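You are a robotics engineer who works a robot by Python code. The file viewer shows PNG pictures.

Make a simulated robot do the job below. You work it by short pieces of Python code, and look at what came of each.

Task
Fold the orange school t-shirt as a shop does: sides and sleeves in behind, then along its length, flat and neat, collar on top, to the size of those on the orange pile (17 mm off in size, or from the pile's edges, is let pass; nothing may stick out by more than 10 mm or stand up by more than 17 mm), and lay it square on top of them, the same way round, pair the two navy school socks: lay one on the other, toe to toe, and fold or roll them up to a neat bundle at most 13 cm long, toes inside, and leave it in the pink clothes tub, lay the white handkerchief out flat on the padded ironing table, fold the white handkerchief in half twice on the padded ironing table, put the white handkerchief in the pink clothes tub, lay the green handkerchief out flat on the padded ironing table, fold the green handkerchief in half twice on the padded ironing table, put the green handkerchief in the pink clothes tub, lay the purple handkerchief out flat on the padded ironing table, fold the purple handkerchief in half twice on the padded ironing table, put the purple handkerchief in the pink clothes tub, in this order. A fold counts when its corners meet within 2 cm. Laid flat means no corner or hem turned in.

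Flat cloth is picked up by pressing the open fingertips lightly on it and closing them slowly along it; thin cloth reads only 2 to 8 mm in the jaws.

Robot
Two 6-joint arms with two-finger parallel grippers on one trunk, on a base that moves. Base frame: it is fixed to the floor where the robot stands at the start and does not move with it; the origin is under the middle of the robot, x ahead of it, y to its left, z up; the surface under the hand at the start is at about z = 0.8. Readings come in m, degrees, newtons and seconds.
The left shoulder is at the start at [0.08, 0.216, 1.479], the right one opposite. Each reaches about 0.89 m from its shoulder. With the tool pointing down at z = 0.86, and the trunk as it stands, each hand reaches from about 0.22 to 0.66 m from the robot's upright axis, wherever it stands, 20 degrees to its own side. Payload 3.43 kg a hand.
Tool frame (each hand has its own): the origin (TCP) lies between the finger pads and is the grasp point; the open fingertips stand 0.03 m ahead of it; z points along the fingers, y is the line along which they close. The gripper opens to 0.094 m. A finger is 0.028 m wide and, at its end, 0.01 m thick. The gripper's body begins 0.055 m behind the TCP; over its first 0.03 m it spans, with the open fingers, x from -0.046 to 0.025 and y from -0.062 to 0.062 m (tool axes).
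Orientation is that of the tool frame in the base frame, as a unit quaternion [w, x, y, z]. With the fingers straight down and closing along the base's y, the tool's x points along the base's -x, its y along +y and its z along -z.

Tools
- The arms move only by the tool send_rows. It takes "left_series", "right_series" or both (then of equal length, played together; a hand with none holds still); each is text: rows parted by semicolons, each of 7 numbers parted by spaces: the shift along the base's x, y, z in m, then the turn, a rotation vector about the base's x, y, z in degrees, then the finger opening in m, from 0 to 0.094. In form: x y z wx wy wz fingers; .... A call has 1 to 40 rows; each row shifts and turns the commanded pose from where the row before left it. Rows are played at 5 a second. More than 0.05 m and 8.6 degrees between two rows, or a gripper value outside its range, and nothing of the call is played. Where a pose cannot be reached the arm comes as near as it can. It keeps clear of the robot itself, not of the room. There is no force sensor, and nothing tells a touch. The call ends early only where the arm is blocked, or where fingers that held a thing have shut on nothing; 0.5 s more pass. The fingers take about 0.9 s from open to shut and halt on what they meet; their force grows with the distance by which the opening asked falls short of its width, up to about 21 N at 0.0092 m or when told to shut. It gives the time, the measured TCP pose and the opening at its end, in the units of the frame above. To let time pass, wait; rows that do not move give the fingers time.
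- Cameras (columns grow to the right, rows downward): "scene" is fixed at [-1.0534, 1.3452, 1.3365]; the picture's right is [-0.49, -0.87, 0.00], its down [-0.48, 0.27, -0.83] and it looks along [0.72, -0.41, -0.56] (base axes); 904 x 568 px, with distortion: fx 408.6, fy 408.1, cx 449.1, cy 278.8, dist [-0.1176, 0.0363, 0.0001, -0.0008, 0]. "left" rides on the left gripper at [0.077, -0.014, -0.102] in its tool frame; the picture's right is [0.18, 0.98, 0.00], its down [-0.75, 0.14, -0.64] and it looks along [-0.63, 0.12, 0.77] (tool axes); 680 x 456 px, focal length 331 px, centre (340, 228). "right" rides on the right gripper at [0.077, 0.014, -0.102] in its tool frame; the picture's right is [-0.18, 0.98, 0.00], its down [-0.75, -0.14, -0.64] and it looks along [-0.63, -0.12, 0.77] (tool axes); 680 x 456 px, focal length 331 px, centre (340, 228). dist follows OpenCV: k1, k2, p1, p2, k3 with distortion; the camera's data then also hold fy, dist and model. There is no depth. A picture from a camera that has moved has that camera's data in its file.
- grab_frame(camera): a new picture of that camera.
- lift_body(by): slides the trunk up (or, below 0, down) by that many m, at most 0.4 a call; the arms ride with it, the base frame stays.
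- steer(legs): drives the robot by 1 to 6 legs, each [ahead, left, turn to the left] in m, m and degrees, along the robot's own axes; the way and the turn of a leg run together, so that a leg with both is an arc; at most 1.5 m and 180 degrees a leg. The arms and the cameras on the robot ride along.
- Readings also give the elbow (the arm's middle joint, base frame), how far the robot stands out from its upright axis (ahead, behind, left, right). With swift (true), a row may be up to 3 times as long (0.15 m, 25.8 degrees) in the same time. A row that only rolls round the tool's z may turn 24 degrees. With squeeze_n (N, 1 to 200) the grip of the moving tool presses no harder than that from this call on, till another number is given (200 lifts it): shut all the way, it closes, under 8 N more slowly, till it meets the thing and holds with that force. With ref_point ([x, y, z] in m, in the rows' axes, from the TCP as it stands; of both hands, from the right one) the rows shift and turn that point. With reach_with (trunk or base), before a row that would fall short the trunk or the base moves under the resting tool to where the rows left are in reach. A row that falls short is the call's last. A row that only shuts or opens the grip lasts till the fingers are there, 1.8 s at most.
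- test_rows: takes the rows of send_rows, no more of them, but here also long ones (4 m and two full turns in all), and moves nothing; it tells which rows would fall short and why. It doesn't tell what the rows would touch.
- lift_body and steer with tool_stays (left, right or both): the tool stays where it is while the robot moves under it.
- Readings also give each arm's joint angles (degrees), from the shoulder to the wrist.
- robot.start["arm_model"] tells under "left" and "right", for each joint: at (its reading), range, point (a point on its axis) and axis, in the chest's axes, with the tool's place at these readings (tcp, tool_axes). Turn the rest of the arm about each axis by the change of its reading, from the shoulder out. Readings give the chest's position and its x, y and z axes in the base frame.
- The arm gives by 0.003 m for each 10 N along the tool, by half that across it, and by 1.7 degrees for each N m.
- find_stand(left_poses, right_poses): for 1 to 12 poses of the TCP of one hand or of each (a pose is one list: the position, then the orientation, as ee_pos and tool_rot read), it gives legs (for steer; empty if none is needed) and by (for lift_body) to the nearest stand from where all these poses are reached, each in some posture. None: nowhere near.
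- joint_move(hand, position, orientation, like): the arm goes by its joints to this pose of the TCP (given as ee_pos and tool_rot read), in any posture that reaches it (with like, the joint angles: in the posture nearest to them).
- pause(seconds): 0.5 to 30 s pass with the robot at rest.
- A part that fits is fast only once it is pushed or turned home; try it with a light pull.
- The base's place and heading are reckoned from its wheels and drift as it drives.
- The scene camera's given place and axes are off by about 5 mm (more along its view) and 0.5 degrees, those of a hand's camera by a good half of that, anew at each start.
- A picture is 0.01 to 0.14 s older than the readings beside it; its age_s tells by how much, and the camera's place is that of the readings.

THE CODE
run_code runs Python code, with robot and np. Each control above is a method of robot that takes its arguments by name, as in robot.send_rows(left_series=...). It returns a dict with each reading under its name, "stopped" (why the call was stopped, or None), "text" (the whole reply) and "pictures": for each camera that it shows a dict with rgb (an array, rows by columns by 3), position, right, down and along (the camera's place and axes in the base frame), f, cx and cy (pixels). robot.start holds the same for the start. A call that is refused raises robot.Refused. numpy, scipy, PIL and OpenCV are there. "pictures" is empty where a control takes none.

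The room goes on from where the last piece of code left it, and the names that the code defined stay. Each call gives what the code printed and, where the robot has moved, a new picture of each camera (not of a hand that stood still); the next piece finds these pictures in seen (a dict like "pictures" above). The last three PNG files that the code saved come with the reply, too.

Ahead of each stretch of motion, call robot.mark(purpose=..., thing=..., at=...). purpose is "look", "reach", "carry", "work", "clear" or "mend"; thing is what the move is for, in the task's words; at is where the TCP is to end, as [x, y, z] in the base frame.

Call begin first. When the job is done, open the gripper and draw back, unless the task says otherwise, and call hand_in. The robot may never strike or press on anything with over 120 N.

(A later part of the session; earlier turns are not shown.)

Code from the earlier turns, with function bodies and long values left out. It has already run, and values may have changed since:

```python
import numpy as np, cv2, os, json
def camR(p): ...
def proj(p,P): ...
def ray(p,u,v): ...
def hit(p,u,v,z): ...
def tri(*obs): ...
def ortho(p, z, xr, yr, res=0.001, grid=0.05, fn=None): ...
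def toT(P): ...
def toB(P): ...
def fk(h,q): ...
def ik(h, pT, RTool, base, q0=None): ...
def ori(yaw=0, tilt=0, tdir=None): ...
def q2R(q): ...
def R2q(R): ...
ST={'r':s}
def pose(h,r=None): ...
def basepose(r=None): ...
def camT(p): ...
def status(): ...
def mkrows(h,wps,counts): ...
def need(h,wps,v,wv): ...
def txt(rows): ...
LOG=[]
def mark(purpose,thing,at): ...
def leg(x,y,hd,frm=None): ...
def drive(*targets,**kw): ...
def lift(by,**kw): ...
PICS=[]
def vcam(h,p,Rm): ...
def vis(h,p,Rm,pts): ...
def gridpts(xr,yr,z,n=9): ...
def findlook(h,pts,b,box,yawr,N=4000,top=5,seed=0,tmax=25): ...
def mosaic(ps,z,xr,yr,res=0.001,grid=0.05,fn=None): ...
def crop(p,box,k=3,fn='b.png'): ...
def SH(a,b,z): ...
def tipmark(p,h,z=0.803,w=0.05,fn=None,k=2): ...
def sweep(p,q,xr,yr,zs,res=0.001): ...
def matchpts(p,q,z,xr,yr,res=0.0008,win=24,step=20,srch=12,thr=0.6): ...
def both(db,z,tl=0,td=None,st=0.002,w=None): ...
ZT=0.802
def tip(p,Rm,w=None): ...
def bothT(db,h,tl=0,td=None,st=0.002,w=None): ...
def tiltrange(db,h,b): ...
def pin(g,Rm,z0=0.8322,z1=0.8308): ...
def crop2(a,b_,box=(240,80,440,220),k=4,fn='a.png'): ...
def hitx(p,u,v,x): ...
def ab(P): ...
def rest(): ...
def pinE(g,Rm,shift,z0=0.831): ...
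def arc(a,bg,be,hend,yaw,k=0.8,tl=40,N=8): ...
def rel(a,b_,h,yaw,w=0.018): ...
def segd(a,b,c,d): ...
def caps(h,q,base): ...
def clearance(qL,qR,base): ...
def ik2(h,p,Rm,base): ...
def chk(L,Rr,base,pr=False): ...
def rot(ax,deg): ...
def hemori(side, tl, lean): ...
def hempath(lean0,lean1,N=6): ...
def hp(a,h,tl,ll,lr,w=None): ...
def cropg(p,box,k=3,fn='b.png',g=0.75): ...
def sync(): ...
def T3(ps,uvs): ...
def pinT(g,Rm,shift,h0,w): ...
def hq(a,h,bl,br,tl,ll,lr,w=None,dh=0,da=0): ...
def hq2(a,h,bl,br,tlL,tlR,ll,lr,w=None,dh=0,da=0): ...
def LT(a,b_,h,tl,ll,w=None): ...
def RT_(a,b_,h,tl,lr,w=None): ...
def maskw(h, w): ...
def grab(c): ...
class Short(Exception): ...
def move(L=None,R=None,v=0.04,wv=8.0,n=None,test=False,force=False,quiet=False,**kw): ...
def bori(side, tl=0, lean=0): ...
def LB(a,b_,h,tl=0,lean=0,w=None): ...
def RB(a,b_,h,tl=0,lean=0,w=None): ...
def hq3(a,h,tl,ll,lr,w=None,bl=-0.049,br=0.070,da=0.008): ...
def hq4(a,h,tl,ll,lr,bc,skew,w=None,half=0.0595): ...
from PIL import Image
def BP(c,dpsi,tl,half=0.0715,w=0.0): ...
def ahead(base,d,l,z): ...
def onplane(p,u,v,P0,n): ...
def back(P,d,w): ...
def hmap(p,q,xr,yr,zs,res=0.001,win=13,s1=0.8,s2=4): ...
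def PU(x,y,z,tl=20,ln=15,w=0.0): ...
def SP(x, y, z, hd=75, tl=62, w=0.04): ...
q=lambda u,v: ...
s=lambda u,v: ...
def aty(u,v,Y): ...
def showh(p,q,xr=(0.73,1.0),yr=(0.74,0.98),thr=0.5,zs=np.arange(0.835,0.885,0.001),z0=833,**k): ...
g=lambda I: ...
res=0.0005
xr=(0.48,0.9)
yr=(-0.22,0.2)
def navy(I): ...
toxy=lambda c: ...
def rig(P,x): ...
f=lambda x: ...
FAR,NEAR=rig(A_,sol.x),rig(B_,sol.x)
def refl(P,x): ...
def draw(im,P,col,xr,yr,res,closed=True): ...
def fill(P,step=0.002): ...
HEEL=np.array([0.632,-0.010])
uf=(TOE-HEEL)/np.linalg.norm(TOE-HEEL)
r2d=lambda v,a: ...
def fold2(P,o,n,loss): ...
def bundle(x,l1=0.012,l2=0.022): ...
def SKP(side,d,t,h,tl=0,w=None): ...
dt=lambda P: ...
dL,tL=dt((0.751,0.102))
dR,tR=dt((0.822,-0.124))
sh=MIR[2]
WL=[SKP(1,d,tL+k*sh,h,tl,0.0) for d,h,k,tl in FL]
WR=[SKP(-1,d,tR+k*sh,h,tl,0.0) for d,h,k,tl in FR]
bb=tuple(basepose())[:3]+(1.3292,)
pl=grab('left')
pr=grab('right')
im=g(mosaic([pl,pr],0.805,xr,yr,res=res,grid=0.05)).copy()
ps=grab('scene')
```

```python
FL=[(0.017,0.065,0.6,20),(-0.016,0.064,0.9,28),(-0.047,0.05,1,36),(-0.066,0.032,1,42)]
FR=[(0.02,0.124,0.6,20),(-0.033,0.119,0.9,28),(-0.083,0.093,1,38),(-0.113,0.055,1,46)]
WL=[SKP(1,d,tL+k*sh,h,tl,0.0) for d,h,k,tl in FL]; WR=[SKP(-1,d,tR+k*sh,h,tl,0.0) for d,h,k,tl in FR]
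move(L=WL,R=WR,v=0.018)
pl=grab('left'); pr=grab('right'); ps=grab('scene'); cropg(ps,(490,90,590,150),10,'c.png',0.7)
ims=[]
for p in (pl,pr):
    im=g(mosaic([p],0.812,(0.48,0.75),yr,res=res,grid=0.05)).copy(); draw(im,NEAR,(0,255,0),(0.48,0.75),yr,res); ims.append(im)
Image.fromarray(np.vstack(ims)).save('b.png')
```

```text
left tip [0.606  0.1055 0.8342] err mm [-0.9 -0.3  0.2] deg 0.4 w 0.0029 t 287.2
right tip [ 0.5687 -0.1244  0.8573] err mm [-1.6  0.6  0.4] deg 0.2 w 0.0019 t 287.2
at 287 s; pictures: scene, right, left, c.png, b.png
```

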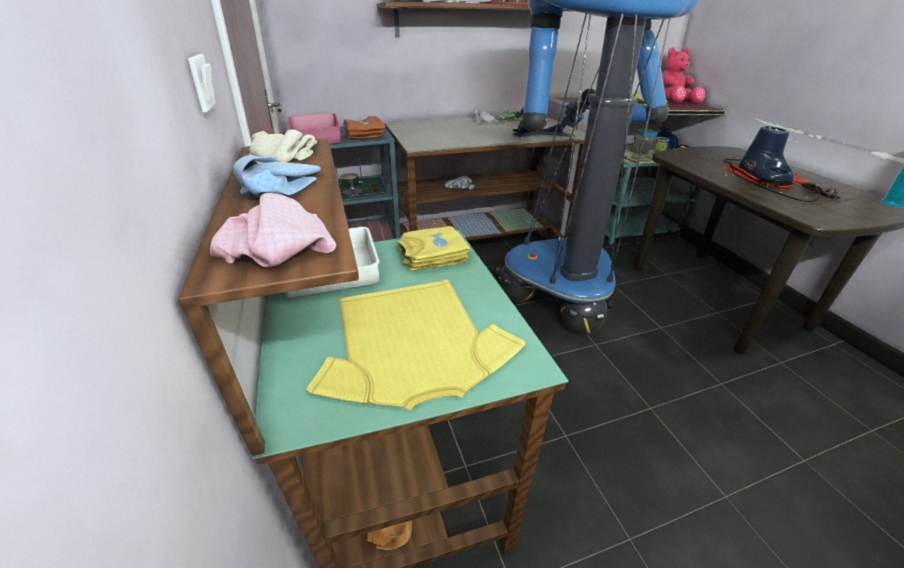

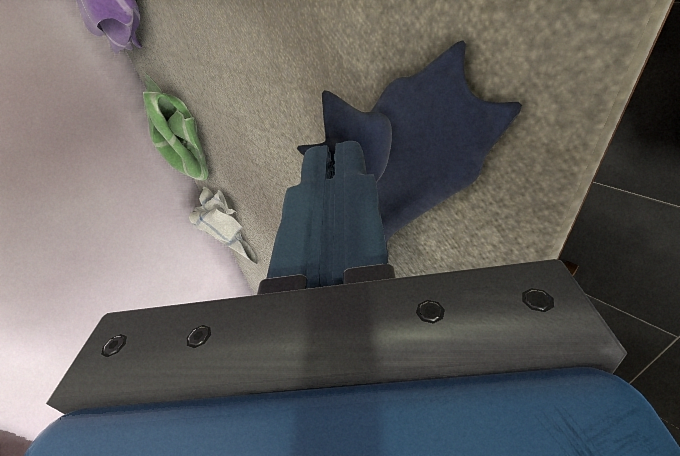

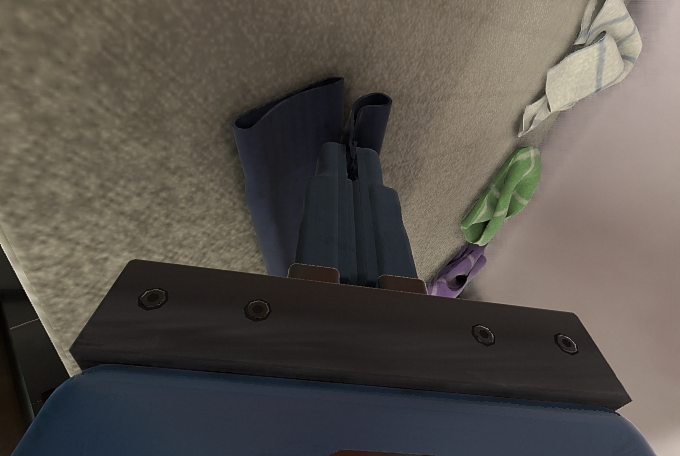

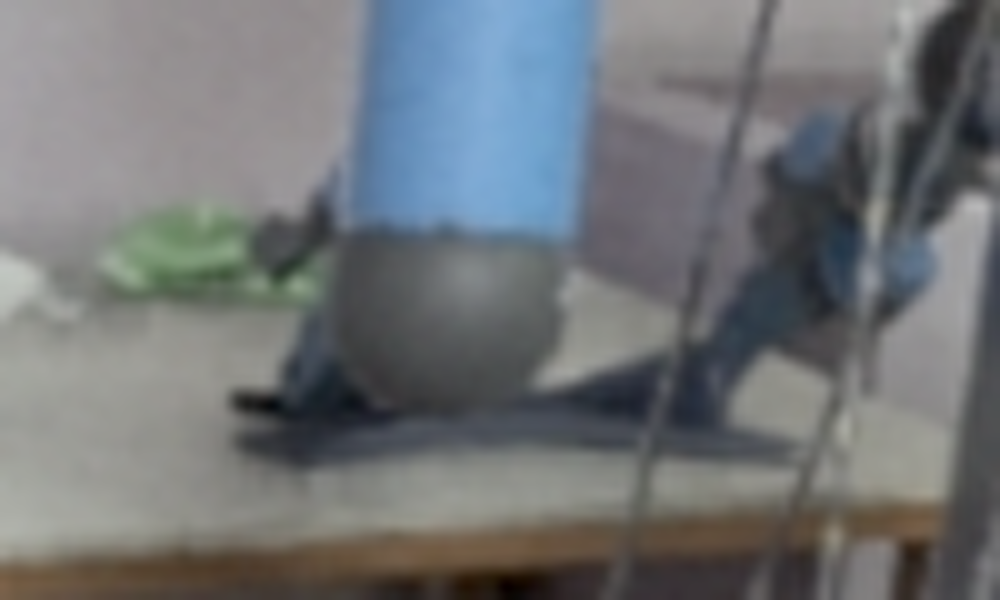

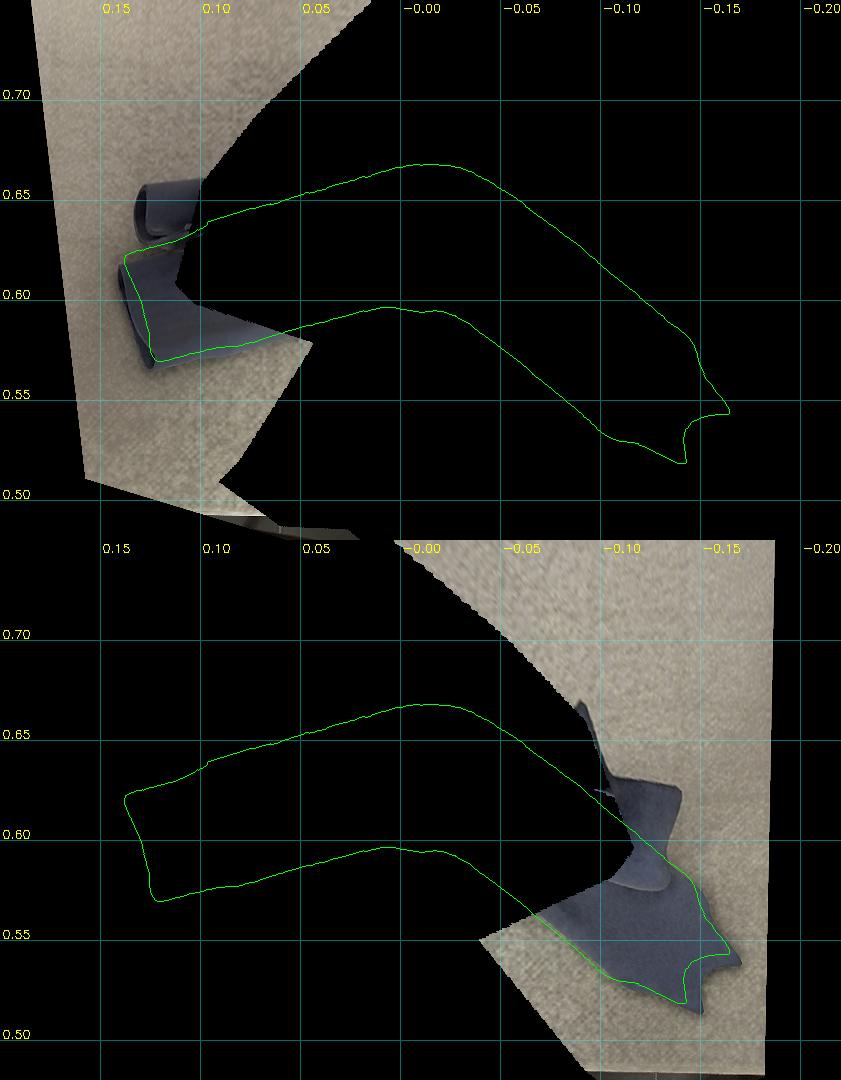

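```python
fL=SKP(1,-0.080,tL+sh+0.002,0.02,45,0.0); fR=SKP(-1,-0.119,tR+sh,0.032,52,0.0)
move(L=[fL],R=[fR],n=[3])
mark('clear','navy school sock',(0.55,-0.13,0.95))
uL=SKP(1,-0.11,tL+0.02,0.12,20,0.03); uR=SKP(-1,-0.14,tR,0.12,24,0.03)
print(chk([uL],[uR],bb,pr=True))
move(L=[back(fL,0.004,0.018),back(fL,0.035,0.02),uL],R=[back(fR,0.004,0.018),back(fR,0.035,0.02),uR],n=[2,3,4])
pl=grab('left'); pr=grab('right')
ims=[]
for p in (pl,pr):
    im=g(mosaic([p],0.81,(0.48,0.75),yr,res=res,grid=0.05)).copy(); draw(im,NEAR,(0,255,0),(0.48,0.75),yr,res); ims.append(im)
Image.fromarray(np.vstack(ims)).save('b.png')
```

```text
left tip [0.5928 0.107  0.8219] err mm [ 0.1 -0.4 -0. ] deg 0.4 w 0.0029 t 288.6
right tip [ 0.5633 -0.125   0.8343] err mm [-1.1  0.2  0.3] deg 0.2 w 0.0019 t 288.6
[ -26.   -9.    0.  140.  -10. -112.  -66.] [ -21.  -17.    0.  145.   -7. -104.  -75.] (0, 0, 155)
[(0, 0, 155)]
left tip [0.5629 0.1128 0.9219] err mm [ 0.4 -0.6 -0.1] deg 0.2 w 0.0307 t 291.4
right tip [ 0.5433 -0.1369  0.922 ] err mm [-0.6 -0.2 -0. ] deg 0.2 w 0.0302 t 291.4
at 291 s; pictures: scene, right, left, b.png
```

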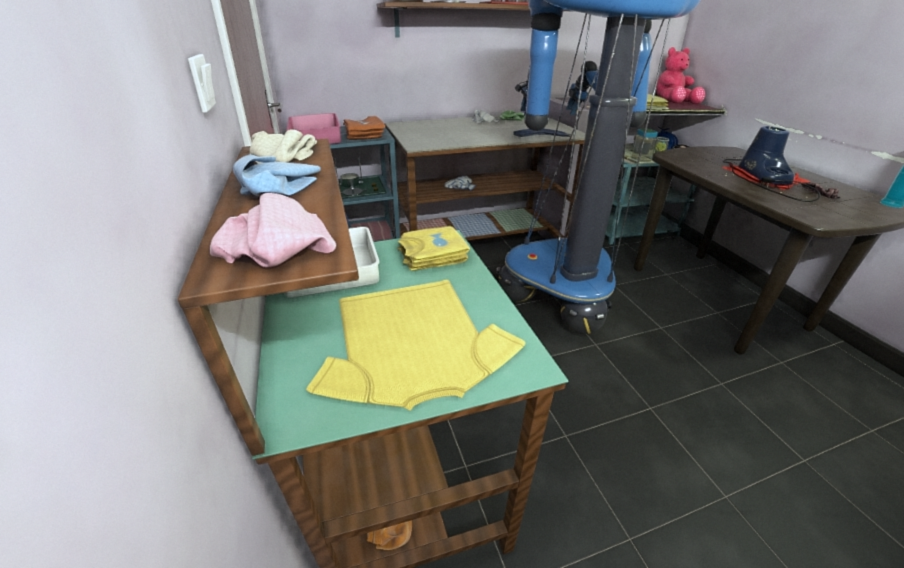

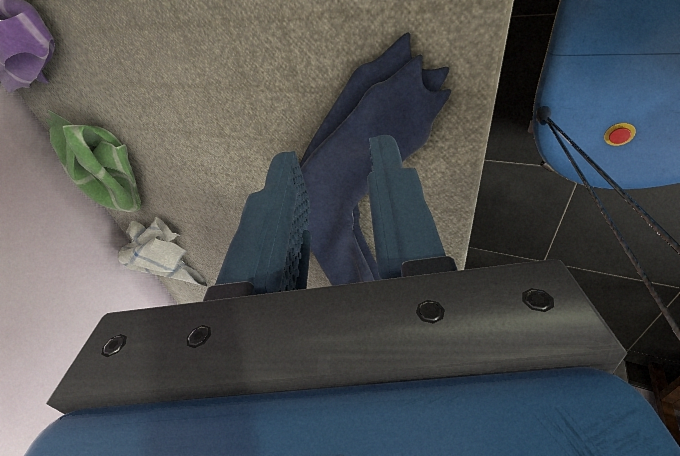

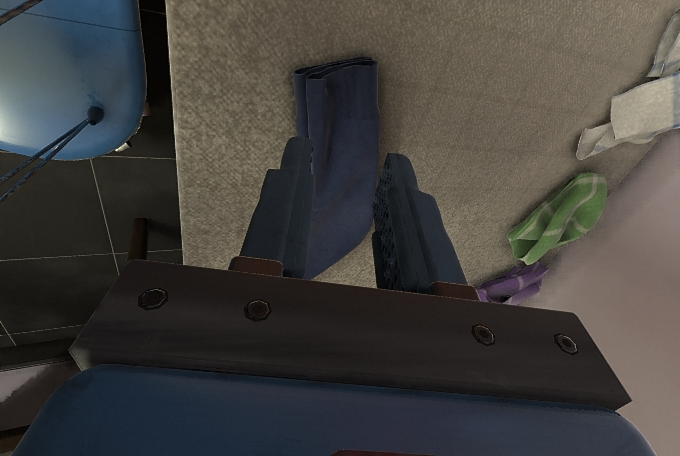

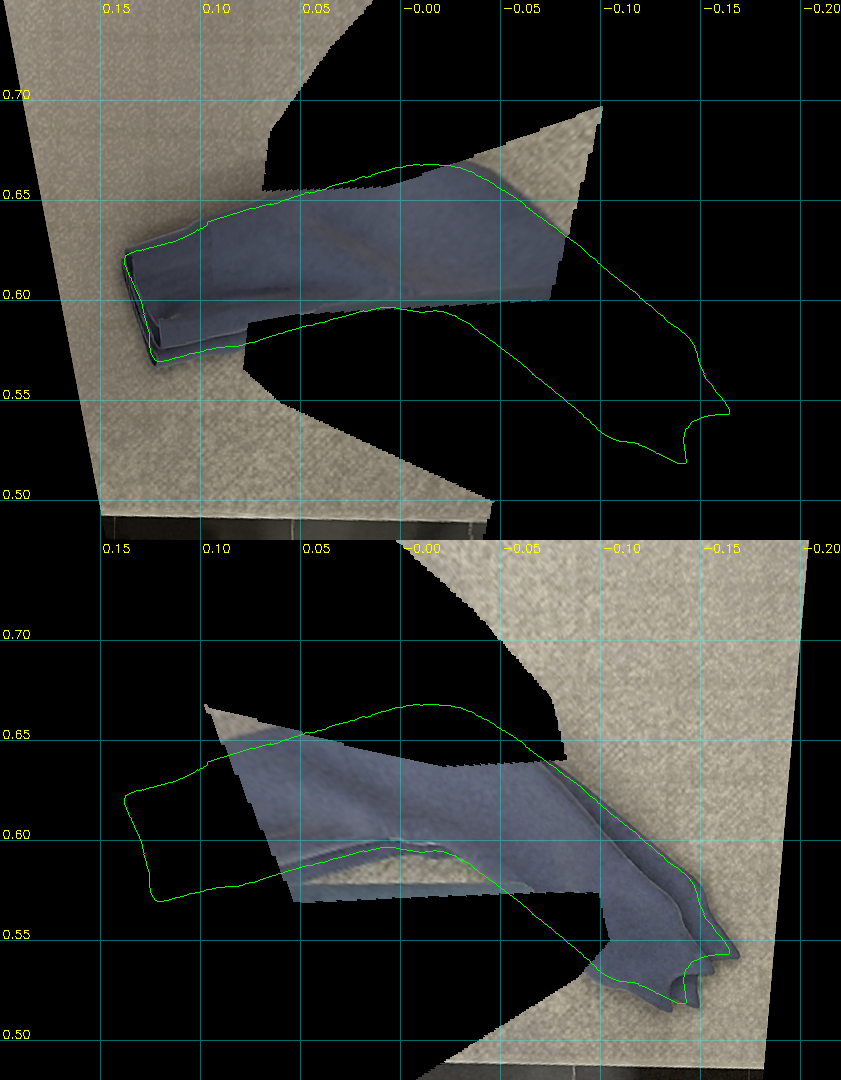

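```python
hf=np.degrees(np.arctan2(uf[1],uf[0])); vf=r2d(uf,np.pi/2)
def TF(s,l,h,tl,w=None): return tip(np.r_[HEEL+s*uf+l*vf,ZT+h],ori(hf+270,tl,hf),w)
sc_,wT=0.140,0.047
T1=[TF(sc_+wT/2,-0.003,0.04,-3,wT),TF(sc_+wT/2,-0.003,0.0005,-3,wT),TF(sc_+0.003,-0.003,0.002,-3,0.0)]
T2=[TF(s,-0.003,h,tl,0.0) for s,h,tl in ((0.127,0.035,2),(0.092,0.062,12),(0.052,0.064,24),(0.022,0.048,34),(0.008,0.028,40))]
hc=97.0; uc=np.array([np.cos(np.radians(hc)),np.sin(np.radians(hc))]); vc=r2d(uc,np.pi/2)
def CF(s,l,h,tl,w=None,yaw=None): return tip(np.r_[HEEL+s*uc+l*vc,ZT+h],ori(hc-90 if yaw is None else yaw,tl,hc),w)
C2=[CF(s,0.016,h,tl,0.0) for s,h,tl in ((0.115,0.002,0),(0.10,0.045,2),(0.05,0.085,12),(0.0,0.085,24),(-0.03,0.06,34),(-0.04,0.045,38))]
Lpark=tip((0.60,0.15,1.0),ori(-30,15,0),0.04); Rpark=tip((0.56,-0.33,1.03),ori(110,20,0),0.03)
for cz in (1.40,1.44,1.48):
    b2=bb[:3]+(cz,)
    print(cz,chk([Lpark]*8,T1+T2,b2)); print('   ',chk(C2,[Rpark]*6,b2))
b2=bb[:3]+(1.44,); chk([Lpark]*8,T1+T2,b2,pr=True); chk(C2,[Rpark]*6,b2,pr=True);
```

```text
1.4 [(8, 0, 184), (8, 0, 189), (8, 0, 171), (8, 0, 136), (8, 4, 80), (8, 23, 42), (8, 12, 25), (8, 0, 12)]
    [(0, 12, 313), (0, 12, 305), (3, 12, 220), (13, 12, 134), (0, 12, 93), (0, 12, 91)]
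1.44 [(0, 0, 183), (0, 0, 190), (0, 0, 172), (0, 0, 135), (0, 0, 78), (0, 0, 40), (0, 0, 20), (0, 12, 9)]
    [(0, 0, 310), (0, 0, 304), (0, 0, 221), (0, 0, 134), (0, 0, 95), (5, 0, 91)]
1.48 [(0, 0, 183), (0, 0, 190), (0, 0, 172), (0, 0, 135), (0, 0, 78), (0, 0, 40), (0, 0, 18), (0, 28, 9)]
    [(0, 0, 302), (0, 0, 298), (0, 0, 221), (0, 0, 134), (1, 0, 95), (21, 0, 91)]
[ -14.   -6.    0.  130.   -4. -110.  -18.] [ -13.  -13.    0.  109.    2.  -94. -132.] (0, 0, 183)
[ -14.   -6.    0.  130.   -4. -110.  -18.] [ -13.  -12.    0.  102.    2.  -87. -132.] (0, 0, 190)
[ -14.   -6.    0.  130.   -4. -110.  -18.] [ -16.  -10.    0.  100.    2.  -87. -130.] (0, 0, 172)
[ -14.   -6.    0.  130.   -4. -110.  -18.] [ -20.   -6.    0.  102.   -1.  -98. -126.] (0, 0, 135)
[ -14.   -6.    0.  130.   -4. -110.  -18.] [ -27.    4.    0.   94.   -6. -109. -120.] (0, 0, 78)
[ -14.   -6.    0.  130.   -4. -110.  -18.] [ -32.   17.    0.   75.  -10. -114. -116.] (0, 0, 40)
[ -14.   -6.    0.  130.   -4. -110.  -18.] [ -35.   32.    0.   46.  -12. -109. -111.] (0, 0, 20)
[ -14.   -6.    0.  130.   -4. -110.  -18.] [ -36.   46.    0.   12.  -12.  -94. -107.] (0, 12, 9)
[-18.   1.   0.  89.   0. -90.  26.] [  28.   -9.    0.  138.   10. -112. -133.] (0, 0, 310)
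[-22.   2.   0.  95.  -2. -98.  29.] [  28.   -9.    0.  138.   10. -112. -133.] (0, 0, 304)
[ -33.   10.    0.   91.  -10. -109.   38.] [  28.   -9.    0.  138.   10. -112. -133.] (0, 0, 221)
[ -41.   22.    0.   72.  -17. -111.   45.] [  28.   -9.    0.  138.   10. -112. -133.] (0, 0, 134)
[ -46.   35.    0.   42.  -20. -104.   53.] [  28.   -9.    0.  138.   10. -112. -133.] (0, 0, 95)
[-47.  48.   0.  12. -21. -92.  60.] [  28.   -9.    0.  138.   10. -112. -133.] (5, 0, 91)
at 291 s; pictures: none, as the robot has not moved
```

```python
mark('reach','navy school socks',T1[1][0])
Lp=tip((0.62,0.22,0.915),ori(-60,22,-10),0.04)
move(L=[Lp],R=[TF(sc_+wT/2,-0.003,0.045,-3,wT)],wv=8.4)
lift(0.10,tool_stays='right')
pl=grab('left'); pr=grab('right')
b=tipmark(pr,'right',0.803,wT,k=3); Image.fromarray(g(b[0:800,500:1500])).save('a.png')
```

```text
left tip [0.6191 0.2201 0.9144] err mm [-0.9  0.1 -0.6] deg 0.2 w 0.0398 t 293.3
right tip [ 0.5347 -0.1413  0.8457] err mm [-0.8  0.6 -1.4] deg 0.4 w 0.0472 t 293.3
left [0.6078 0.2218 0.9423] z-axis [ 0.37  -0.064 -0.927] yaw -57.7 w 0.0398 q [4.0, -6.5, 0.0, 134.8, 5.2, -106.6, -60.8]
right [ 0.533  -0.1425  0.8758] z-axis [ 0.036  0.046 -0.998] yaw 144.9 w 0.0472 q [-13.4, -9.8, 0.0, 127.5, 2.2, -115.1, -131.2]
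base [ 0.1817  0.0051 -0.7     1.3292] t 293.7 stopped None
at 294 s; pictures: scene, right, left, a.png
```

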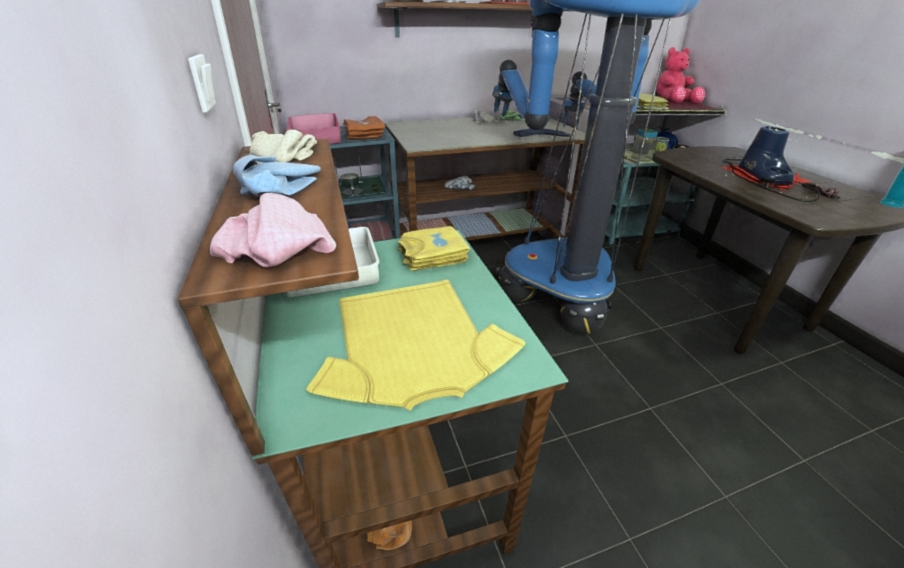

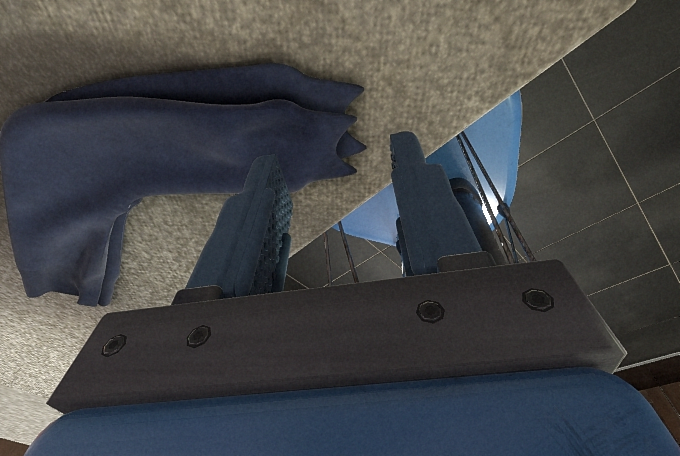

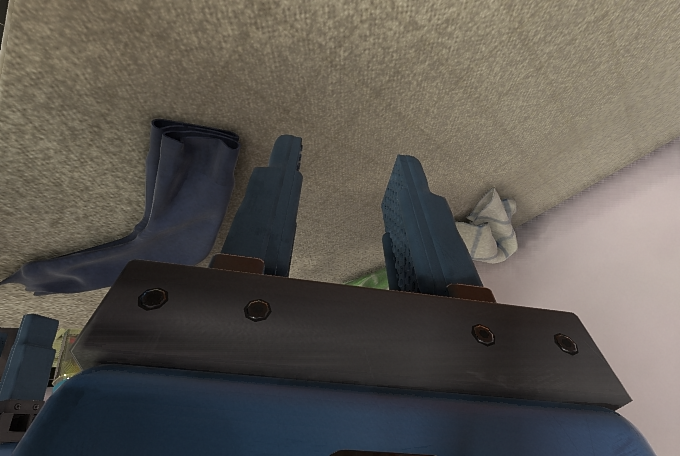

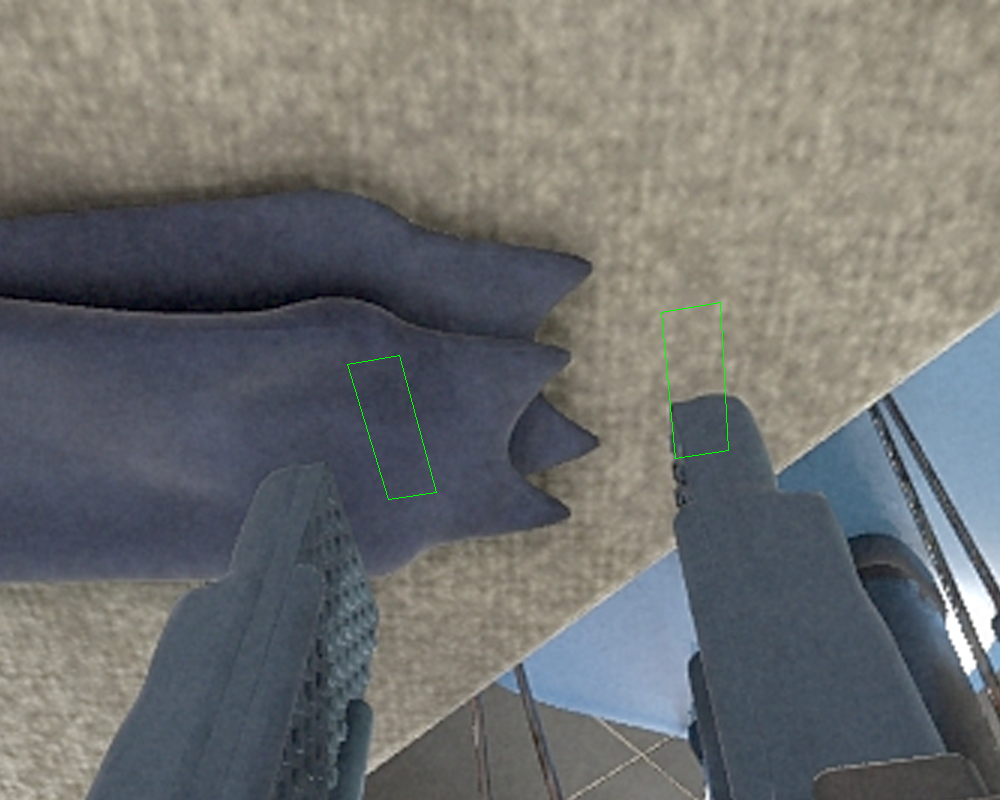

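```python
print(LOG[-1][:300],'...',LOG[-1][-400:])
sl=lambda P:(round(float((P[:2]-HEEL)@uf),4),round(float((P[:2]-HEEL)@vf),4))
c3=lambda u,v,z:hit(pr,(500+u)/3,v/3,z)
for nm,(u,v,z) in dict(lo1=(592,266,0.803),lo2=(599,440,0.803),lonotch=(535,345,0.803),up1=(570,355,0.807),up2=(570,515,0.807),upnotch=(510,450,0.807),loside=(320,190,0.805),upside=(330,297,0.811),upside2=(380,575,0.808)).items(): print(nm,sl(c3(u,v,z)))
pU=[p for p in PICS if p['name']=='right'][-2]
print(tri((pr,(500+592)/3,266/3),(pU,408,32)),tri((pr,(500+570)/3,355/3),(pU,421,55)),tri((pr,(500+570)/3,515/3),(pU,451,90)),tri((pr,(500+599)/3,440/3),(pU,448,67)))
```

```text
clock: 293.7
left_ee_pos: [0.6412, 0.0861, 0.9423]
left_tool_rot: [0.186, 0.579, 0.793, 0.046]
left_width: 0.0398
left_joint angles: [4.0, -6.5, 0.0, 134.8, 5.2, -106.6, -60.8]
left_elbow: [0.301, 0.159, 0.965]
right_ee_pos: [0.49, -0.2536, 0.8758]
right_tool_rot: [-0.026, 0.915, -0.403, 0.013]
righ ... .4, -9.8, 0.0, 127.5, 2.2, -115.1, -131.2]
right_elbow: [0.182, -0.262, 0.966]
right hand out of reach, approached as far as the arm can: row 1
trunk travel left (down, up): [-0.661, 0.179]
robot x, y, heading: [0.1752, -0.034, -13.1]
stands out: [0.46, 0.38, 0.35, 0.36]
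chest position: [0.1786, -0.034, 1.3292]
chest axes: [[0.9739, -0.2271, -0.0003], [0.2271, 0.9739, -0.0001], [0.0003, 0.0, 1.0]]
lo1 (0.1781, 0.0189)
lo2 (0.175, -0.0127)
lonotch (0.1663, 0.0072)
up1 (0.1724, 0.006)
up2 (0.1676, -0.0256)
upnotch (0.1586, -0.0101)
loside (0.1368, 0.0386)
upside (0.135, 0.0238)
upside2 (0.127, -0.033)
(array([ 0.5443, -0.1669,  0.8003]), [array([ 1.4, -1.4]), array([-0.1,  1.7])]) (array([ 0.5358, -0.1533,  0.8005]), [array([ 1.1, -1.1]), array([-0.2,  1.3])]) (array([ 0.5144, -0.133 ,  0.8065]), [array([ 1.2, -1. ]), array([-0.4,  1.4])]) (array([ 0.5187, -0.1446,  0.7972]), [array([ 1. , -0.9]), array([-0.3,  1.3])])
at 294 s; pictures: none, as the robot has not moved
```

```python
sc_=0.1365
move(R=[TF(sc_+wT/2,-0.003,0.02,-3,wT)],n=[2])
lift(0.10,tool_stays='right')
assert ST['r']['chest position'][2]>1.42
move(R=[TF(sc_+wT/2,-0.003,0.008,-3,wT),TF(sc_+wT/2,-0.003,0.0,-3,wT)],n=[1,2])
pr=grab('right'); A1=pr
move(R=[TF(sc_+0.003,-0.003,0.001,-3,0.0),(None,None,0.0)],n=[7,1])
pr=grab('right'); pl=grab('left')
Image.fromarray(g(cv2.resize(np.hstack([A1['rgb'][40:260,200:440],pr['rgb'][40:260,200:440]]),None,fx=3,fy=3,interpolation=cv2.INTER_CUBIC))).save('a.png')
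```

```text
right tip [ 0.5372 -0.1394  0.822 ] err mm [-0.4 -0.4  0. ] deg 0.3 w 0.0472 t 294.6
left [0.6076 0.2221 1.042 ] z-axis [ 0.371 -0.065 -0.927] yaw -57.8 w 0.0398 q [4.1, -6.5, 0.0, 134.8, 5.2, -106.6, -60.9]
right [ 0.5366 -0.1407  0.8514] z-axis [ 0.028  0.039 -0.999] yaw 144.9 w 0.0472 q [-13.7, -12.2, 0.0, 107.0, 1.9, -92.6, -131.8]
base [ 0.1816  0.005  -0.7     1.4288] t 296.7 stopped None
right tip [ 0.5376 -0.1389  0.8031] err mm [0.2 0.3 1.1] deg 0.1 w 0.0470 t 297.5
right tip [ 0.5484 -0.1229  0.804 ] err mm [-0.9 -0.5  1. ] deg 0.2 w 0.0037 t 299.2
at 299 s; pictures: scene, right, left, a.png
```

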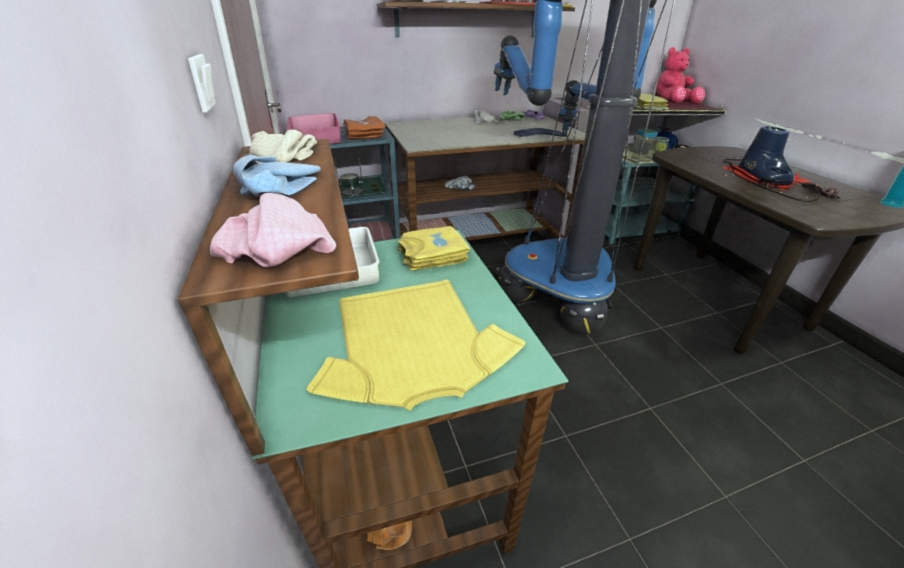

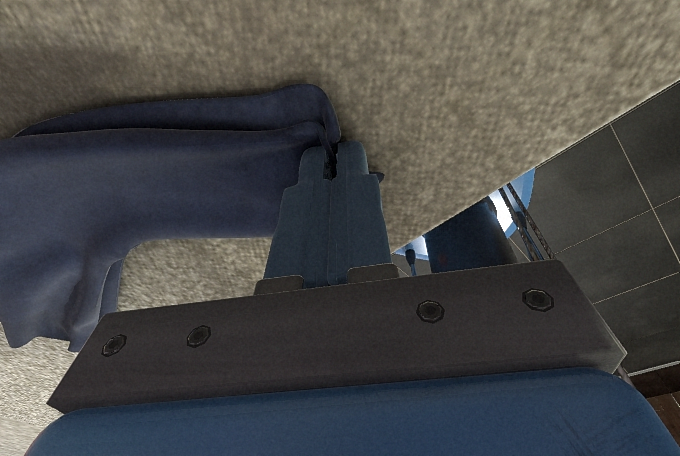

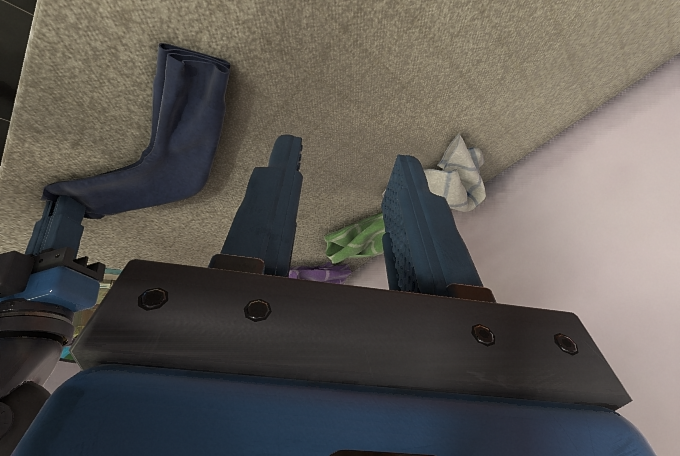

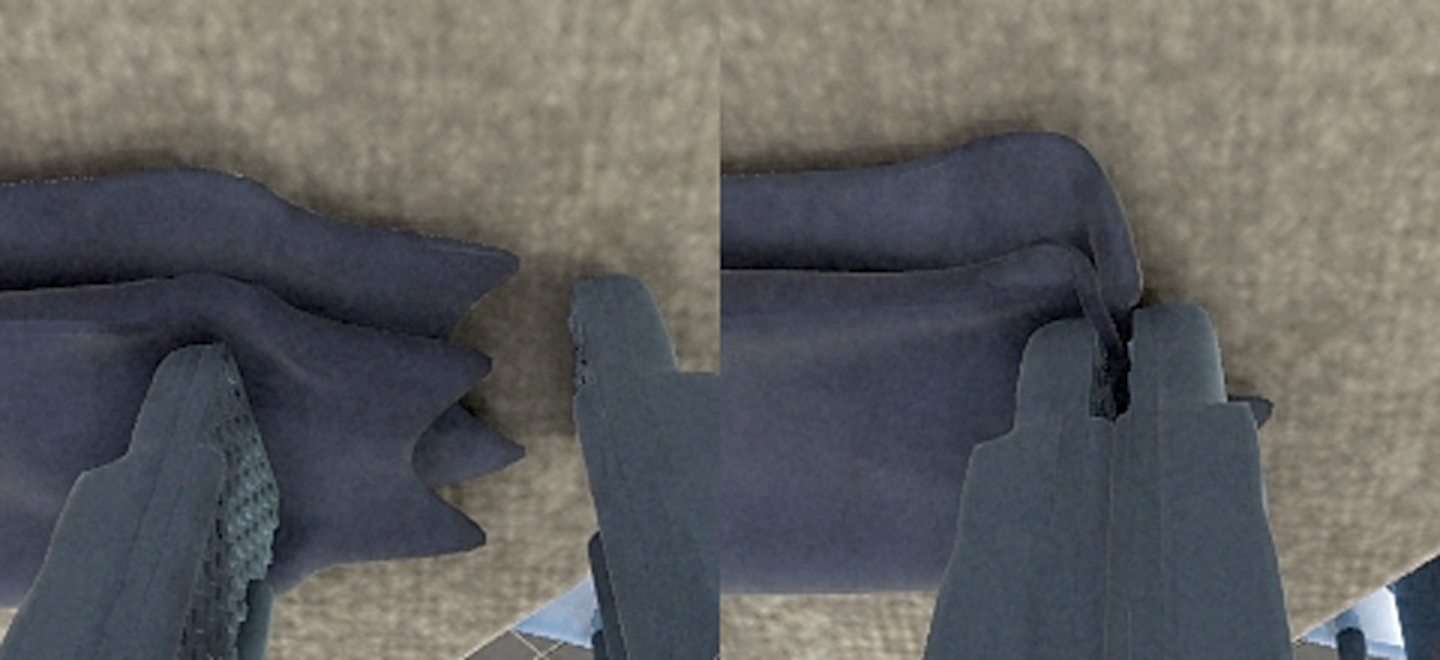

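```python
mark('work','navy school socks',TF(0.012,-0.003,0.028,33)[0])
T2=[TF(s,-0.003,h,tl,0.0) for s,h,tl in ((0.124,0.033,2),(0.092,0.058,11),(0.054,0.061,21),(0.026,0.046,29),(0.012,0.028,33))]
move(R=T2[:2],v=0.015)
pr=grab('right'); pl=grab('left')
Image.fromarray(g(cv2.resize(pl['rgb'][20:300,0:280],None,fx=3,fy=3,interpolation=cv2.INTER_CUBIC))).save('a.png')
```

```text
right tip [ 0.5767 -0.0836  0.8609] err mm [ 0.1 -0.2  1. ] deg 0.2 w 0.0035 t 301.0
at 301 s; pictures: scene, right, a.png
```

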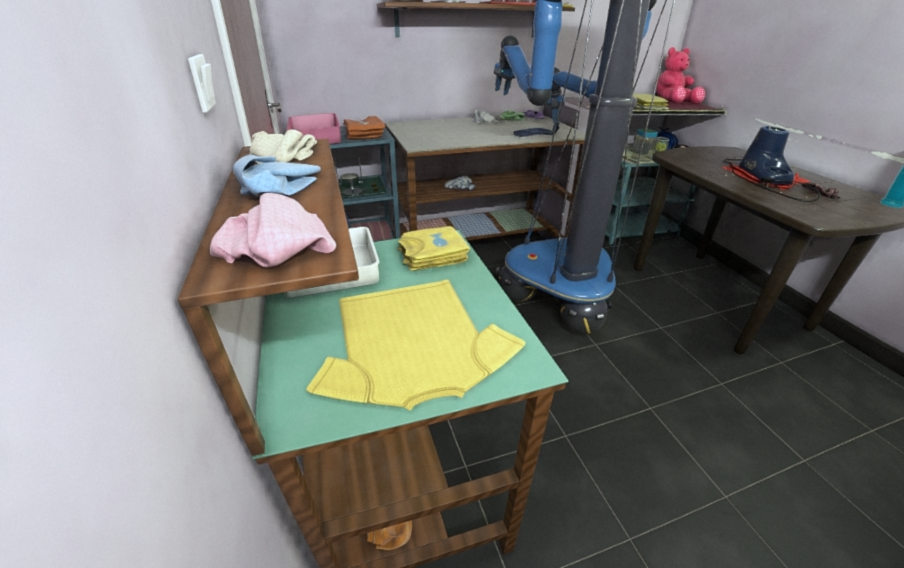

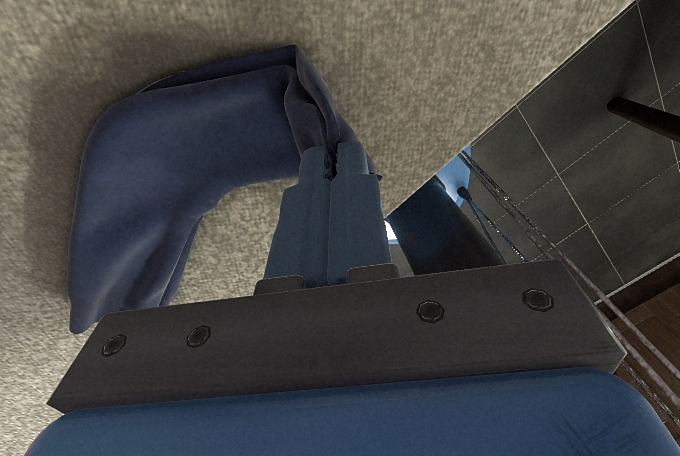

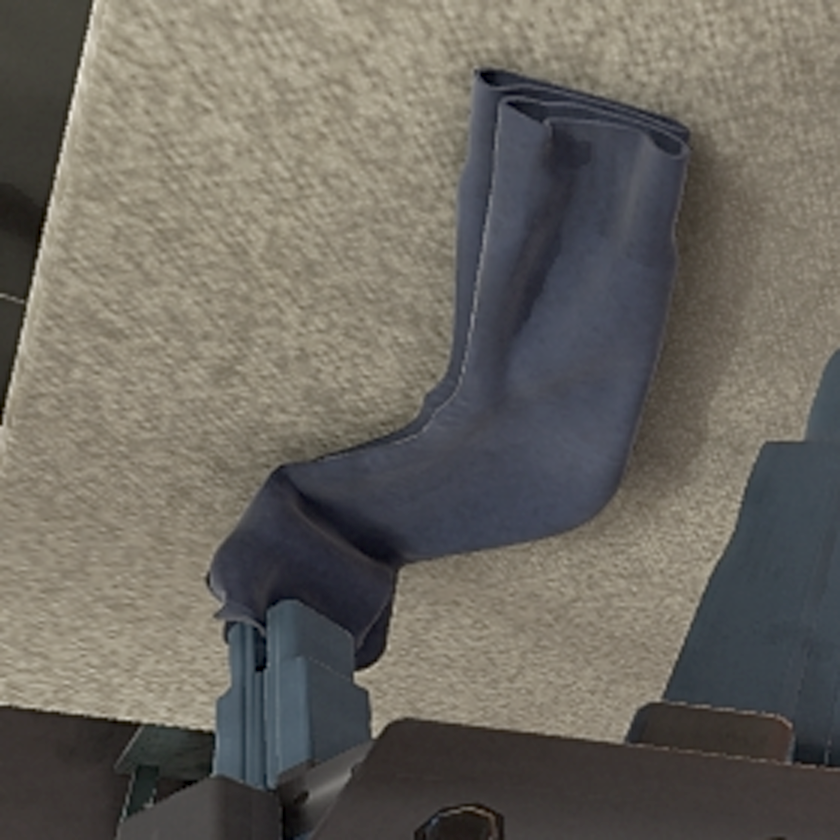

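```python
print('kink lower',sl(hit(pr,297,45,0.806)),'upper',sl(hit(pr,293,66,0.812)),'inner',sl(hit(pl,278/3,20+467/3,0.81)))
move(R=T2[2:],v=0.015)
pr=grab('right'); pl=grab('left')
Image.fromarray(g(cv2.resize(pl['rgb'][20:300,0:280],None,fx=3,fy=3,interpolation=cv2.INTER_CUBIC))).save('a.png')
def sockmap(ps,z,fn,xr=(0.5,0.72),yr=(-0.17,0.17),res=0.0004):
    ims=[]
    for p in ps:
        im=g(mosaic([p],z,xr,yr,res=res,grid=0.05)).copy(); draw(im,NEAR,(0,255,0),xr,yr,res); ims.append(im)
    Image.fromarray(np.vstack(ims)).save(fn)
sockmap([pl,pr],0.815,'b.png')
```

```text
kink lower (0.0891, 0.0436) upper (0.0845, 0.0361) inner (0.0799, -0.0324)
right tip [ 0.6228 -0.0172  0.8305] err mm [0.1 0.8 0.5] deg 0.3 w 0.0035 t 303.3
at 303 s; pictures: scene, right, a.png, b.png
```

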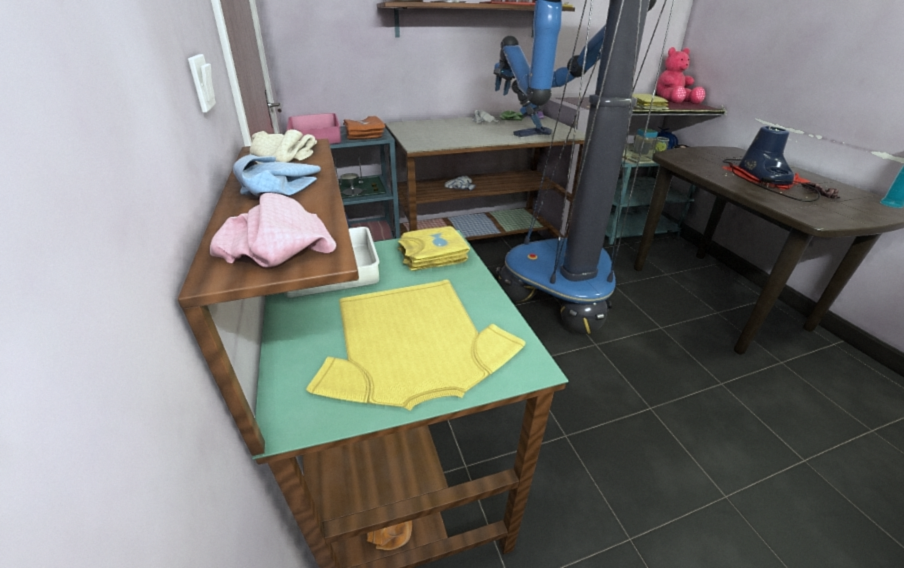

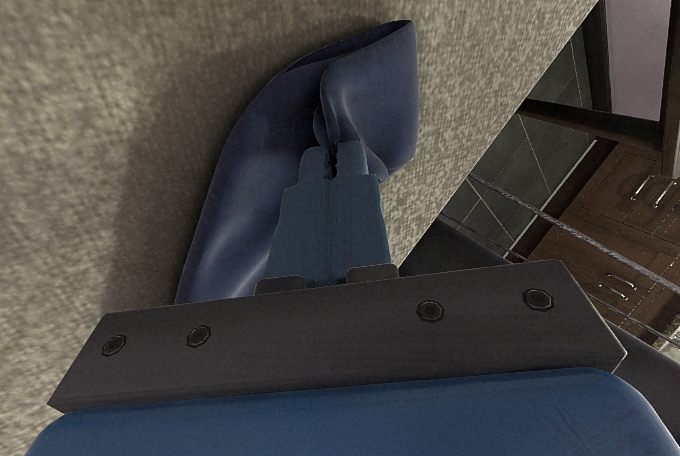

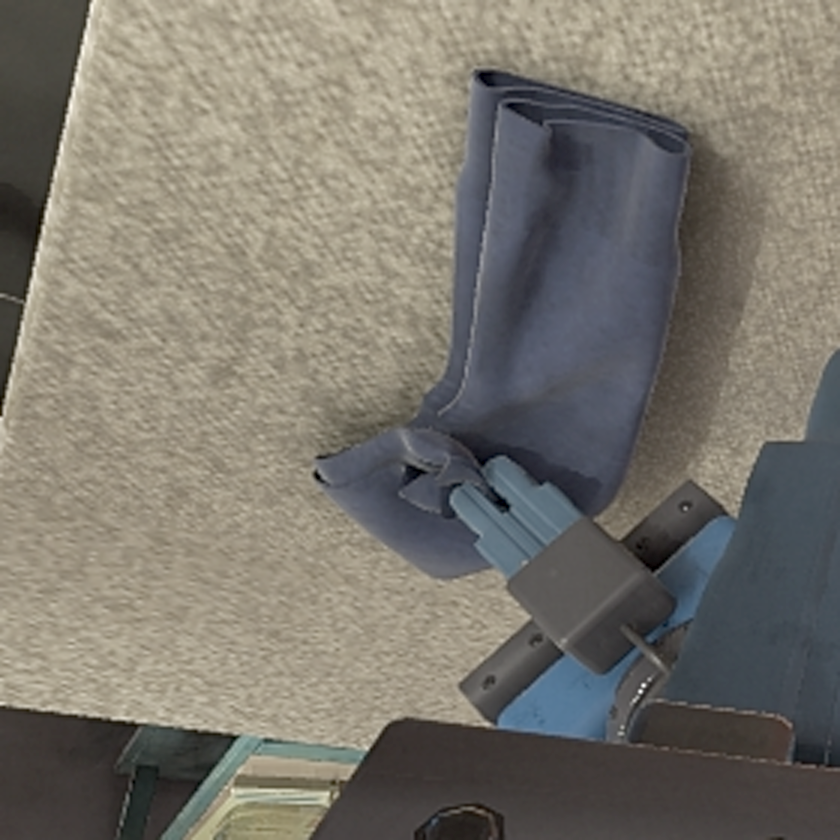

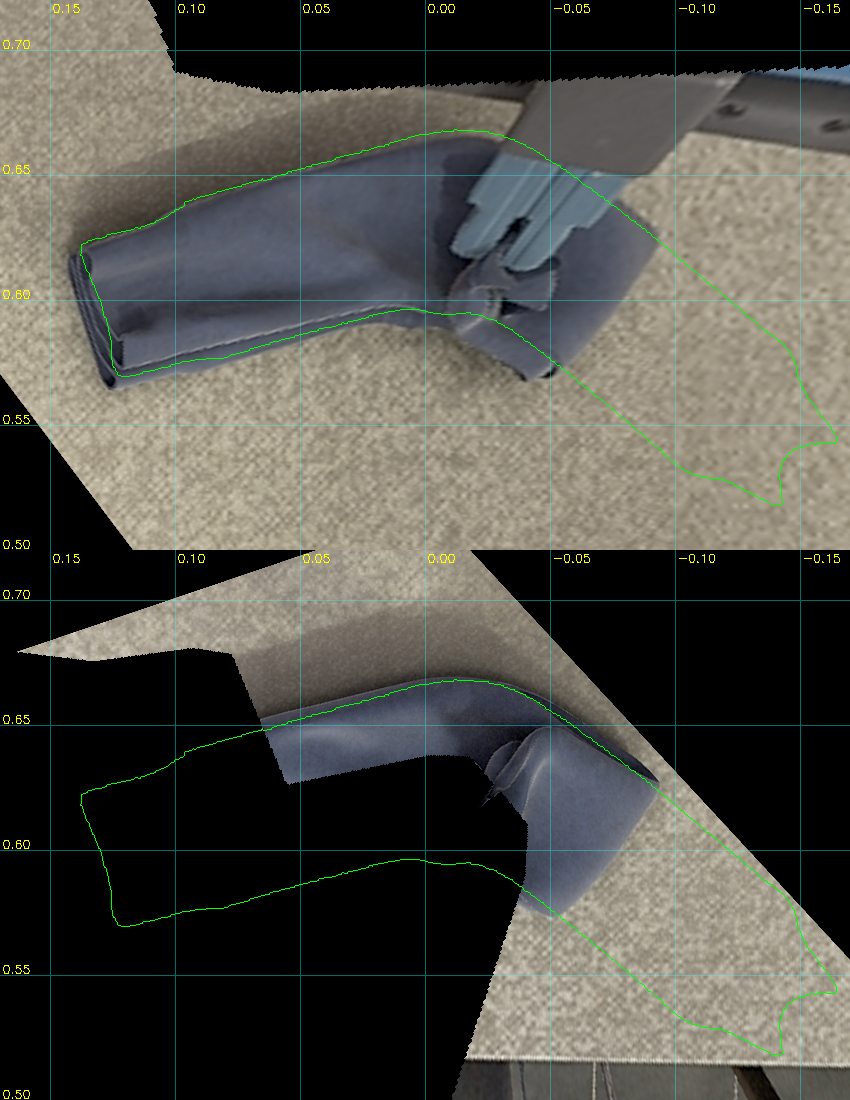

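```python
fT=TF(0.011,-0.003,0.021,34,0.0)
mark('clear','navy school socks',back(fT,0.04,0.02)[0])
move(R=[fT,back(fT,0.003,0.02),back(fT,0.04,0.022)],n=[1,2,4])
pr=grab('right'); pl=grab('left')
Image.fromarray(g(cv2.resize(pl['rgb'][20:300,0:280],None,fx=3,fy=3,interpolation=cv2.INTER_CUBIC))).save('a.png')
```

```text
right tip [0.6362 0.0017 0.8567] err mm [0.  0.6 0.6] deg 0.4 w 0.0205 t 305.3
at 305 s; pictures: scene, right, a.png
```

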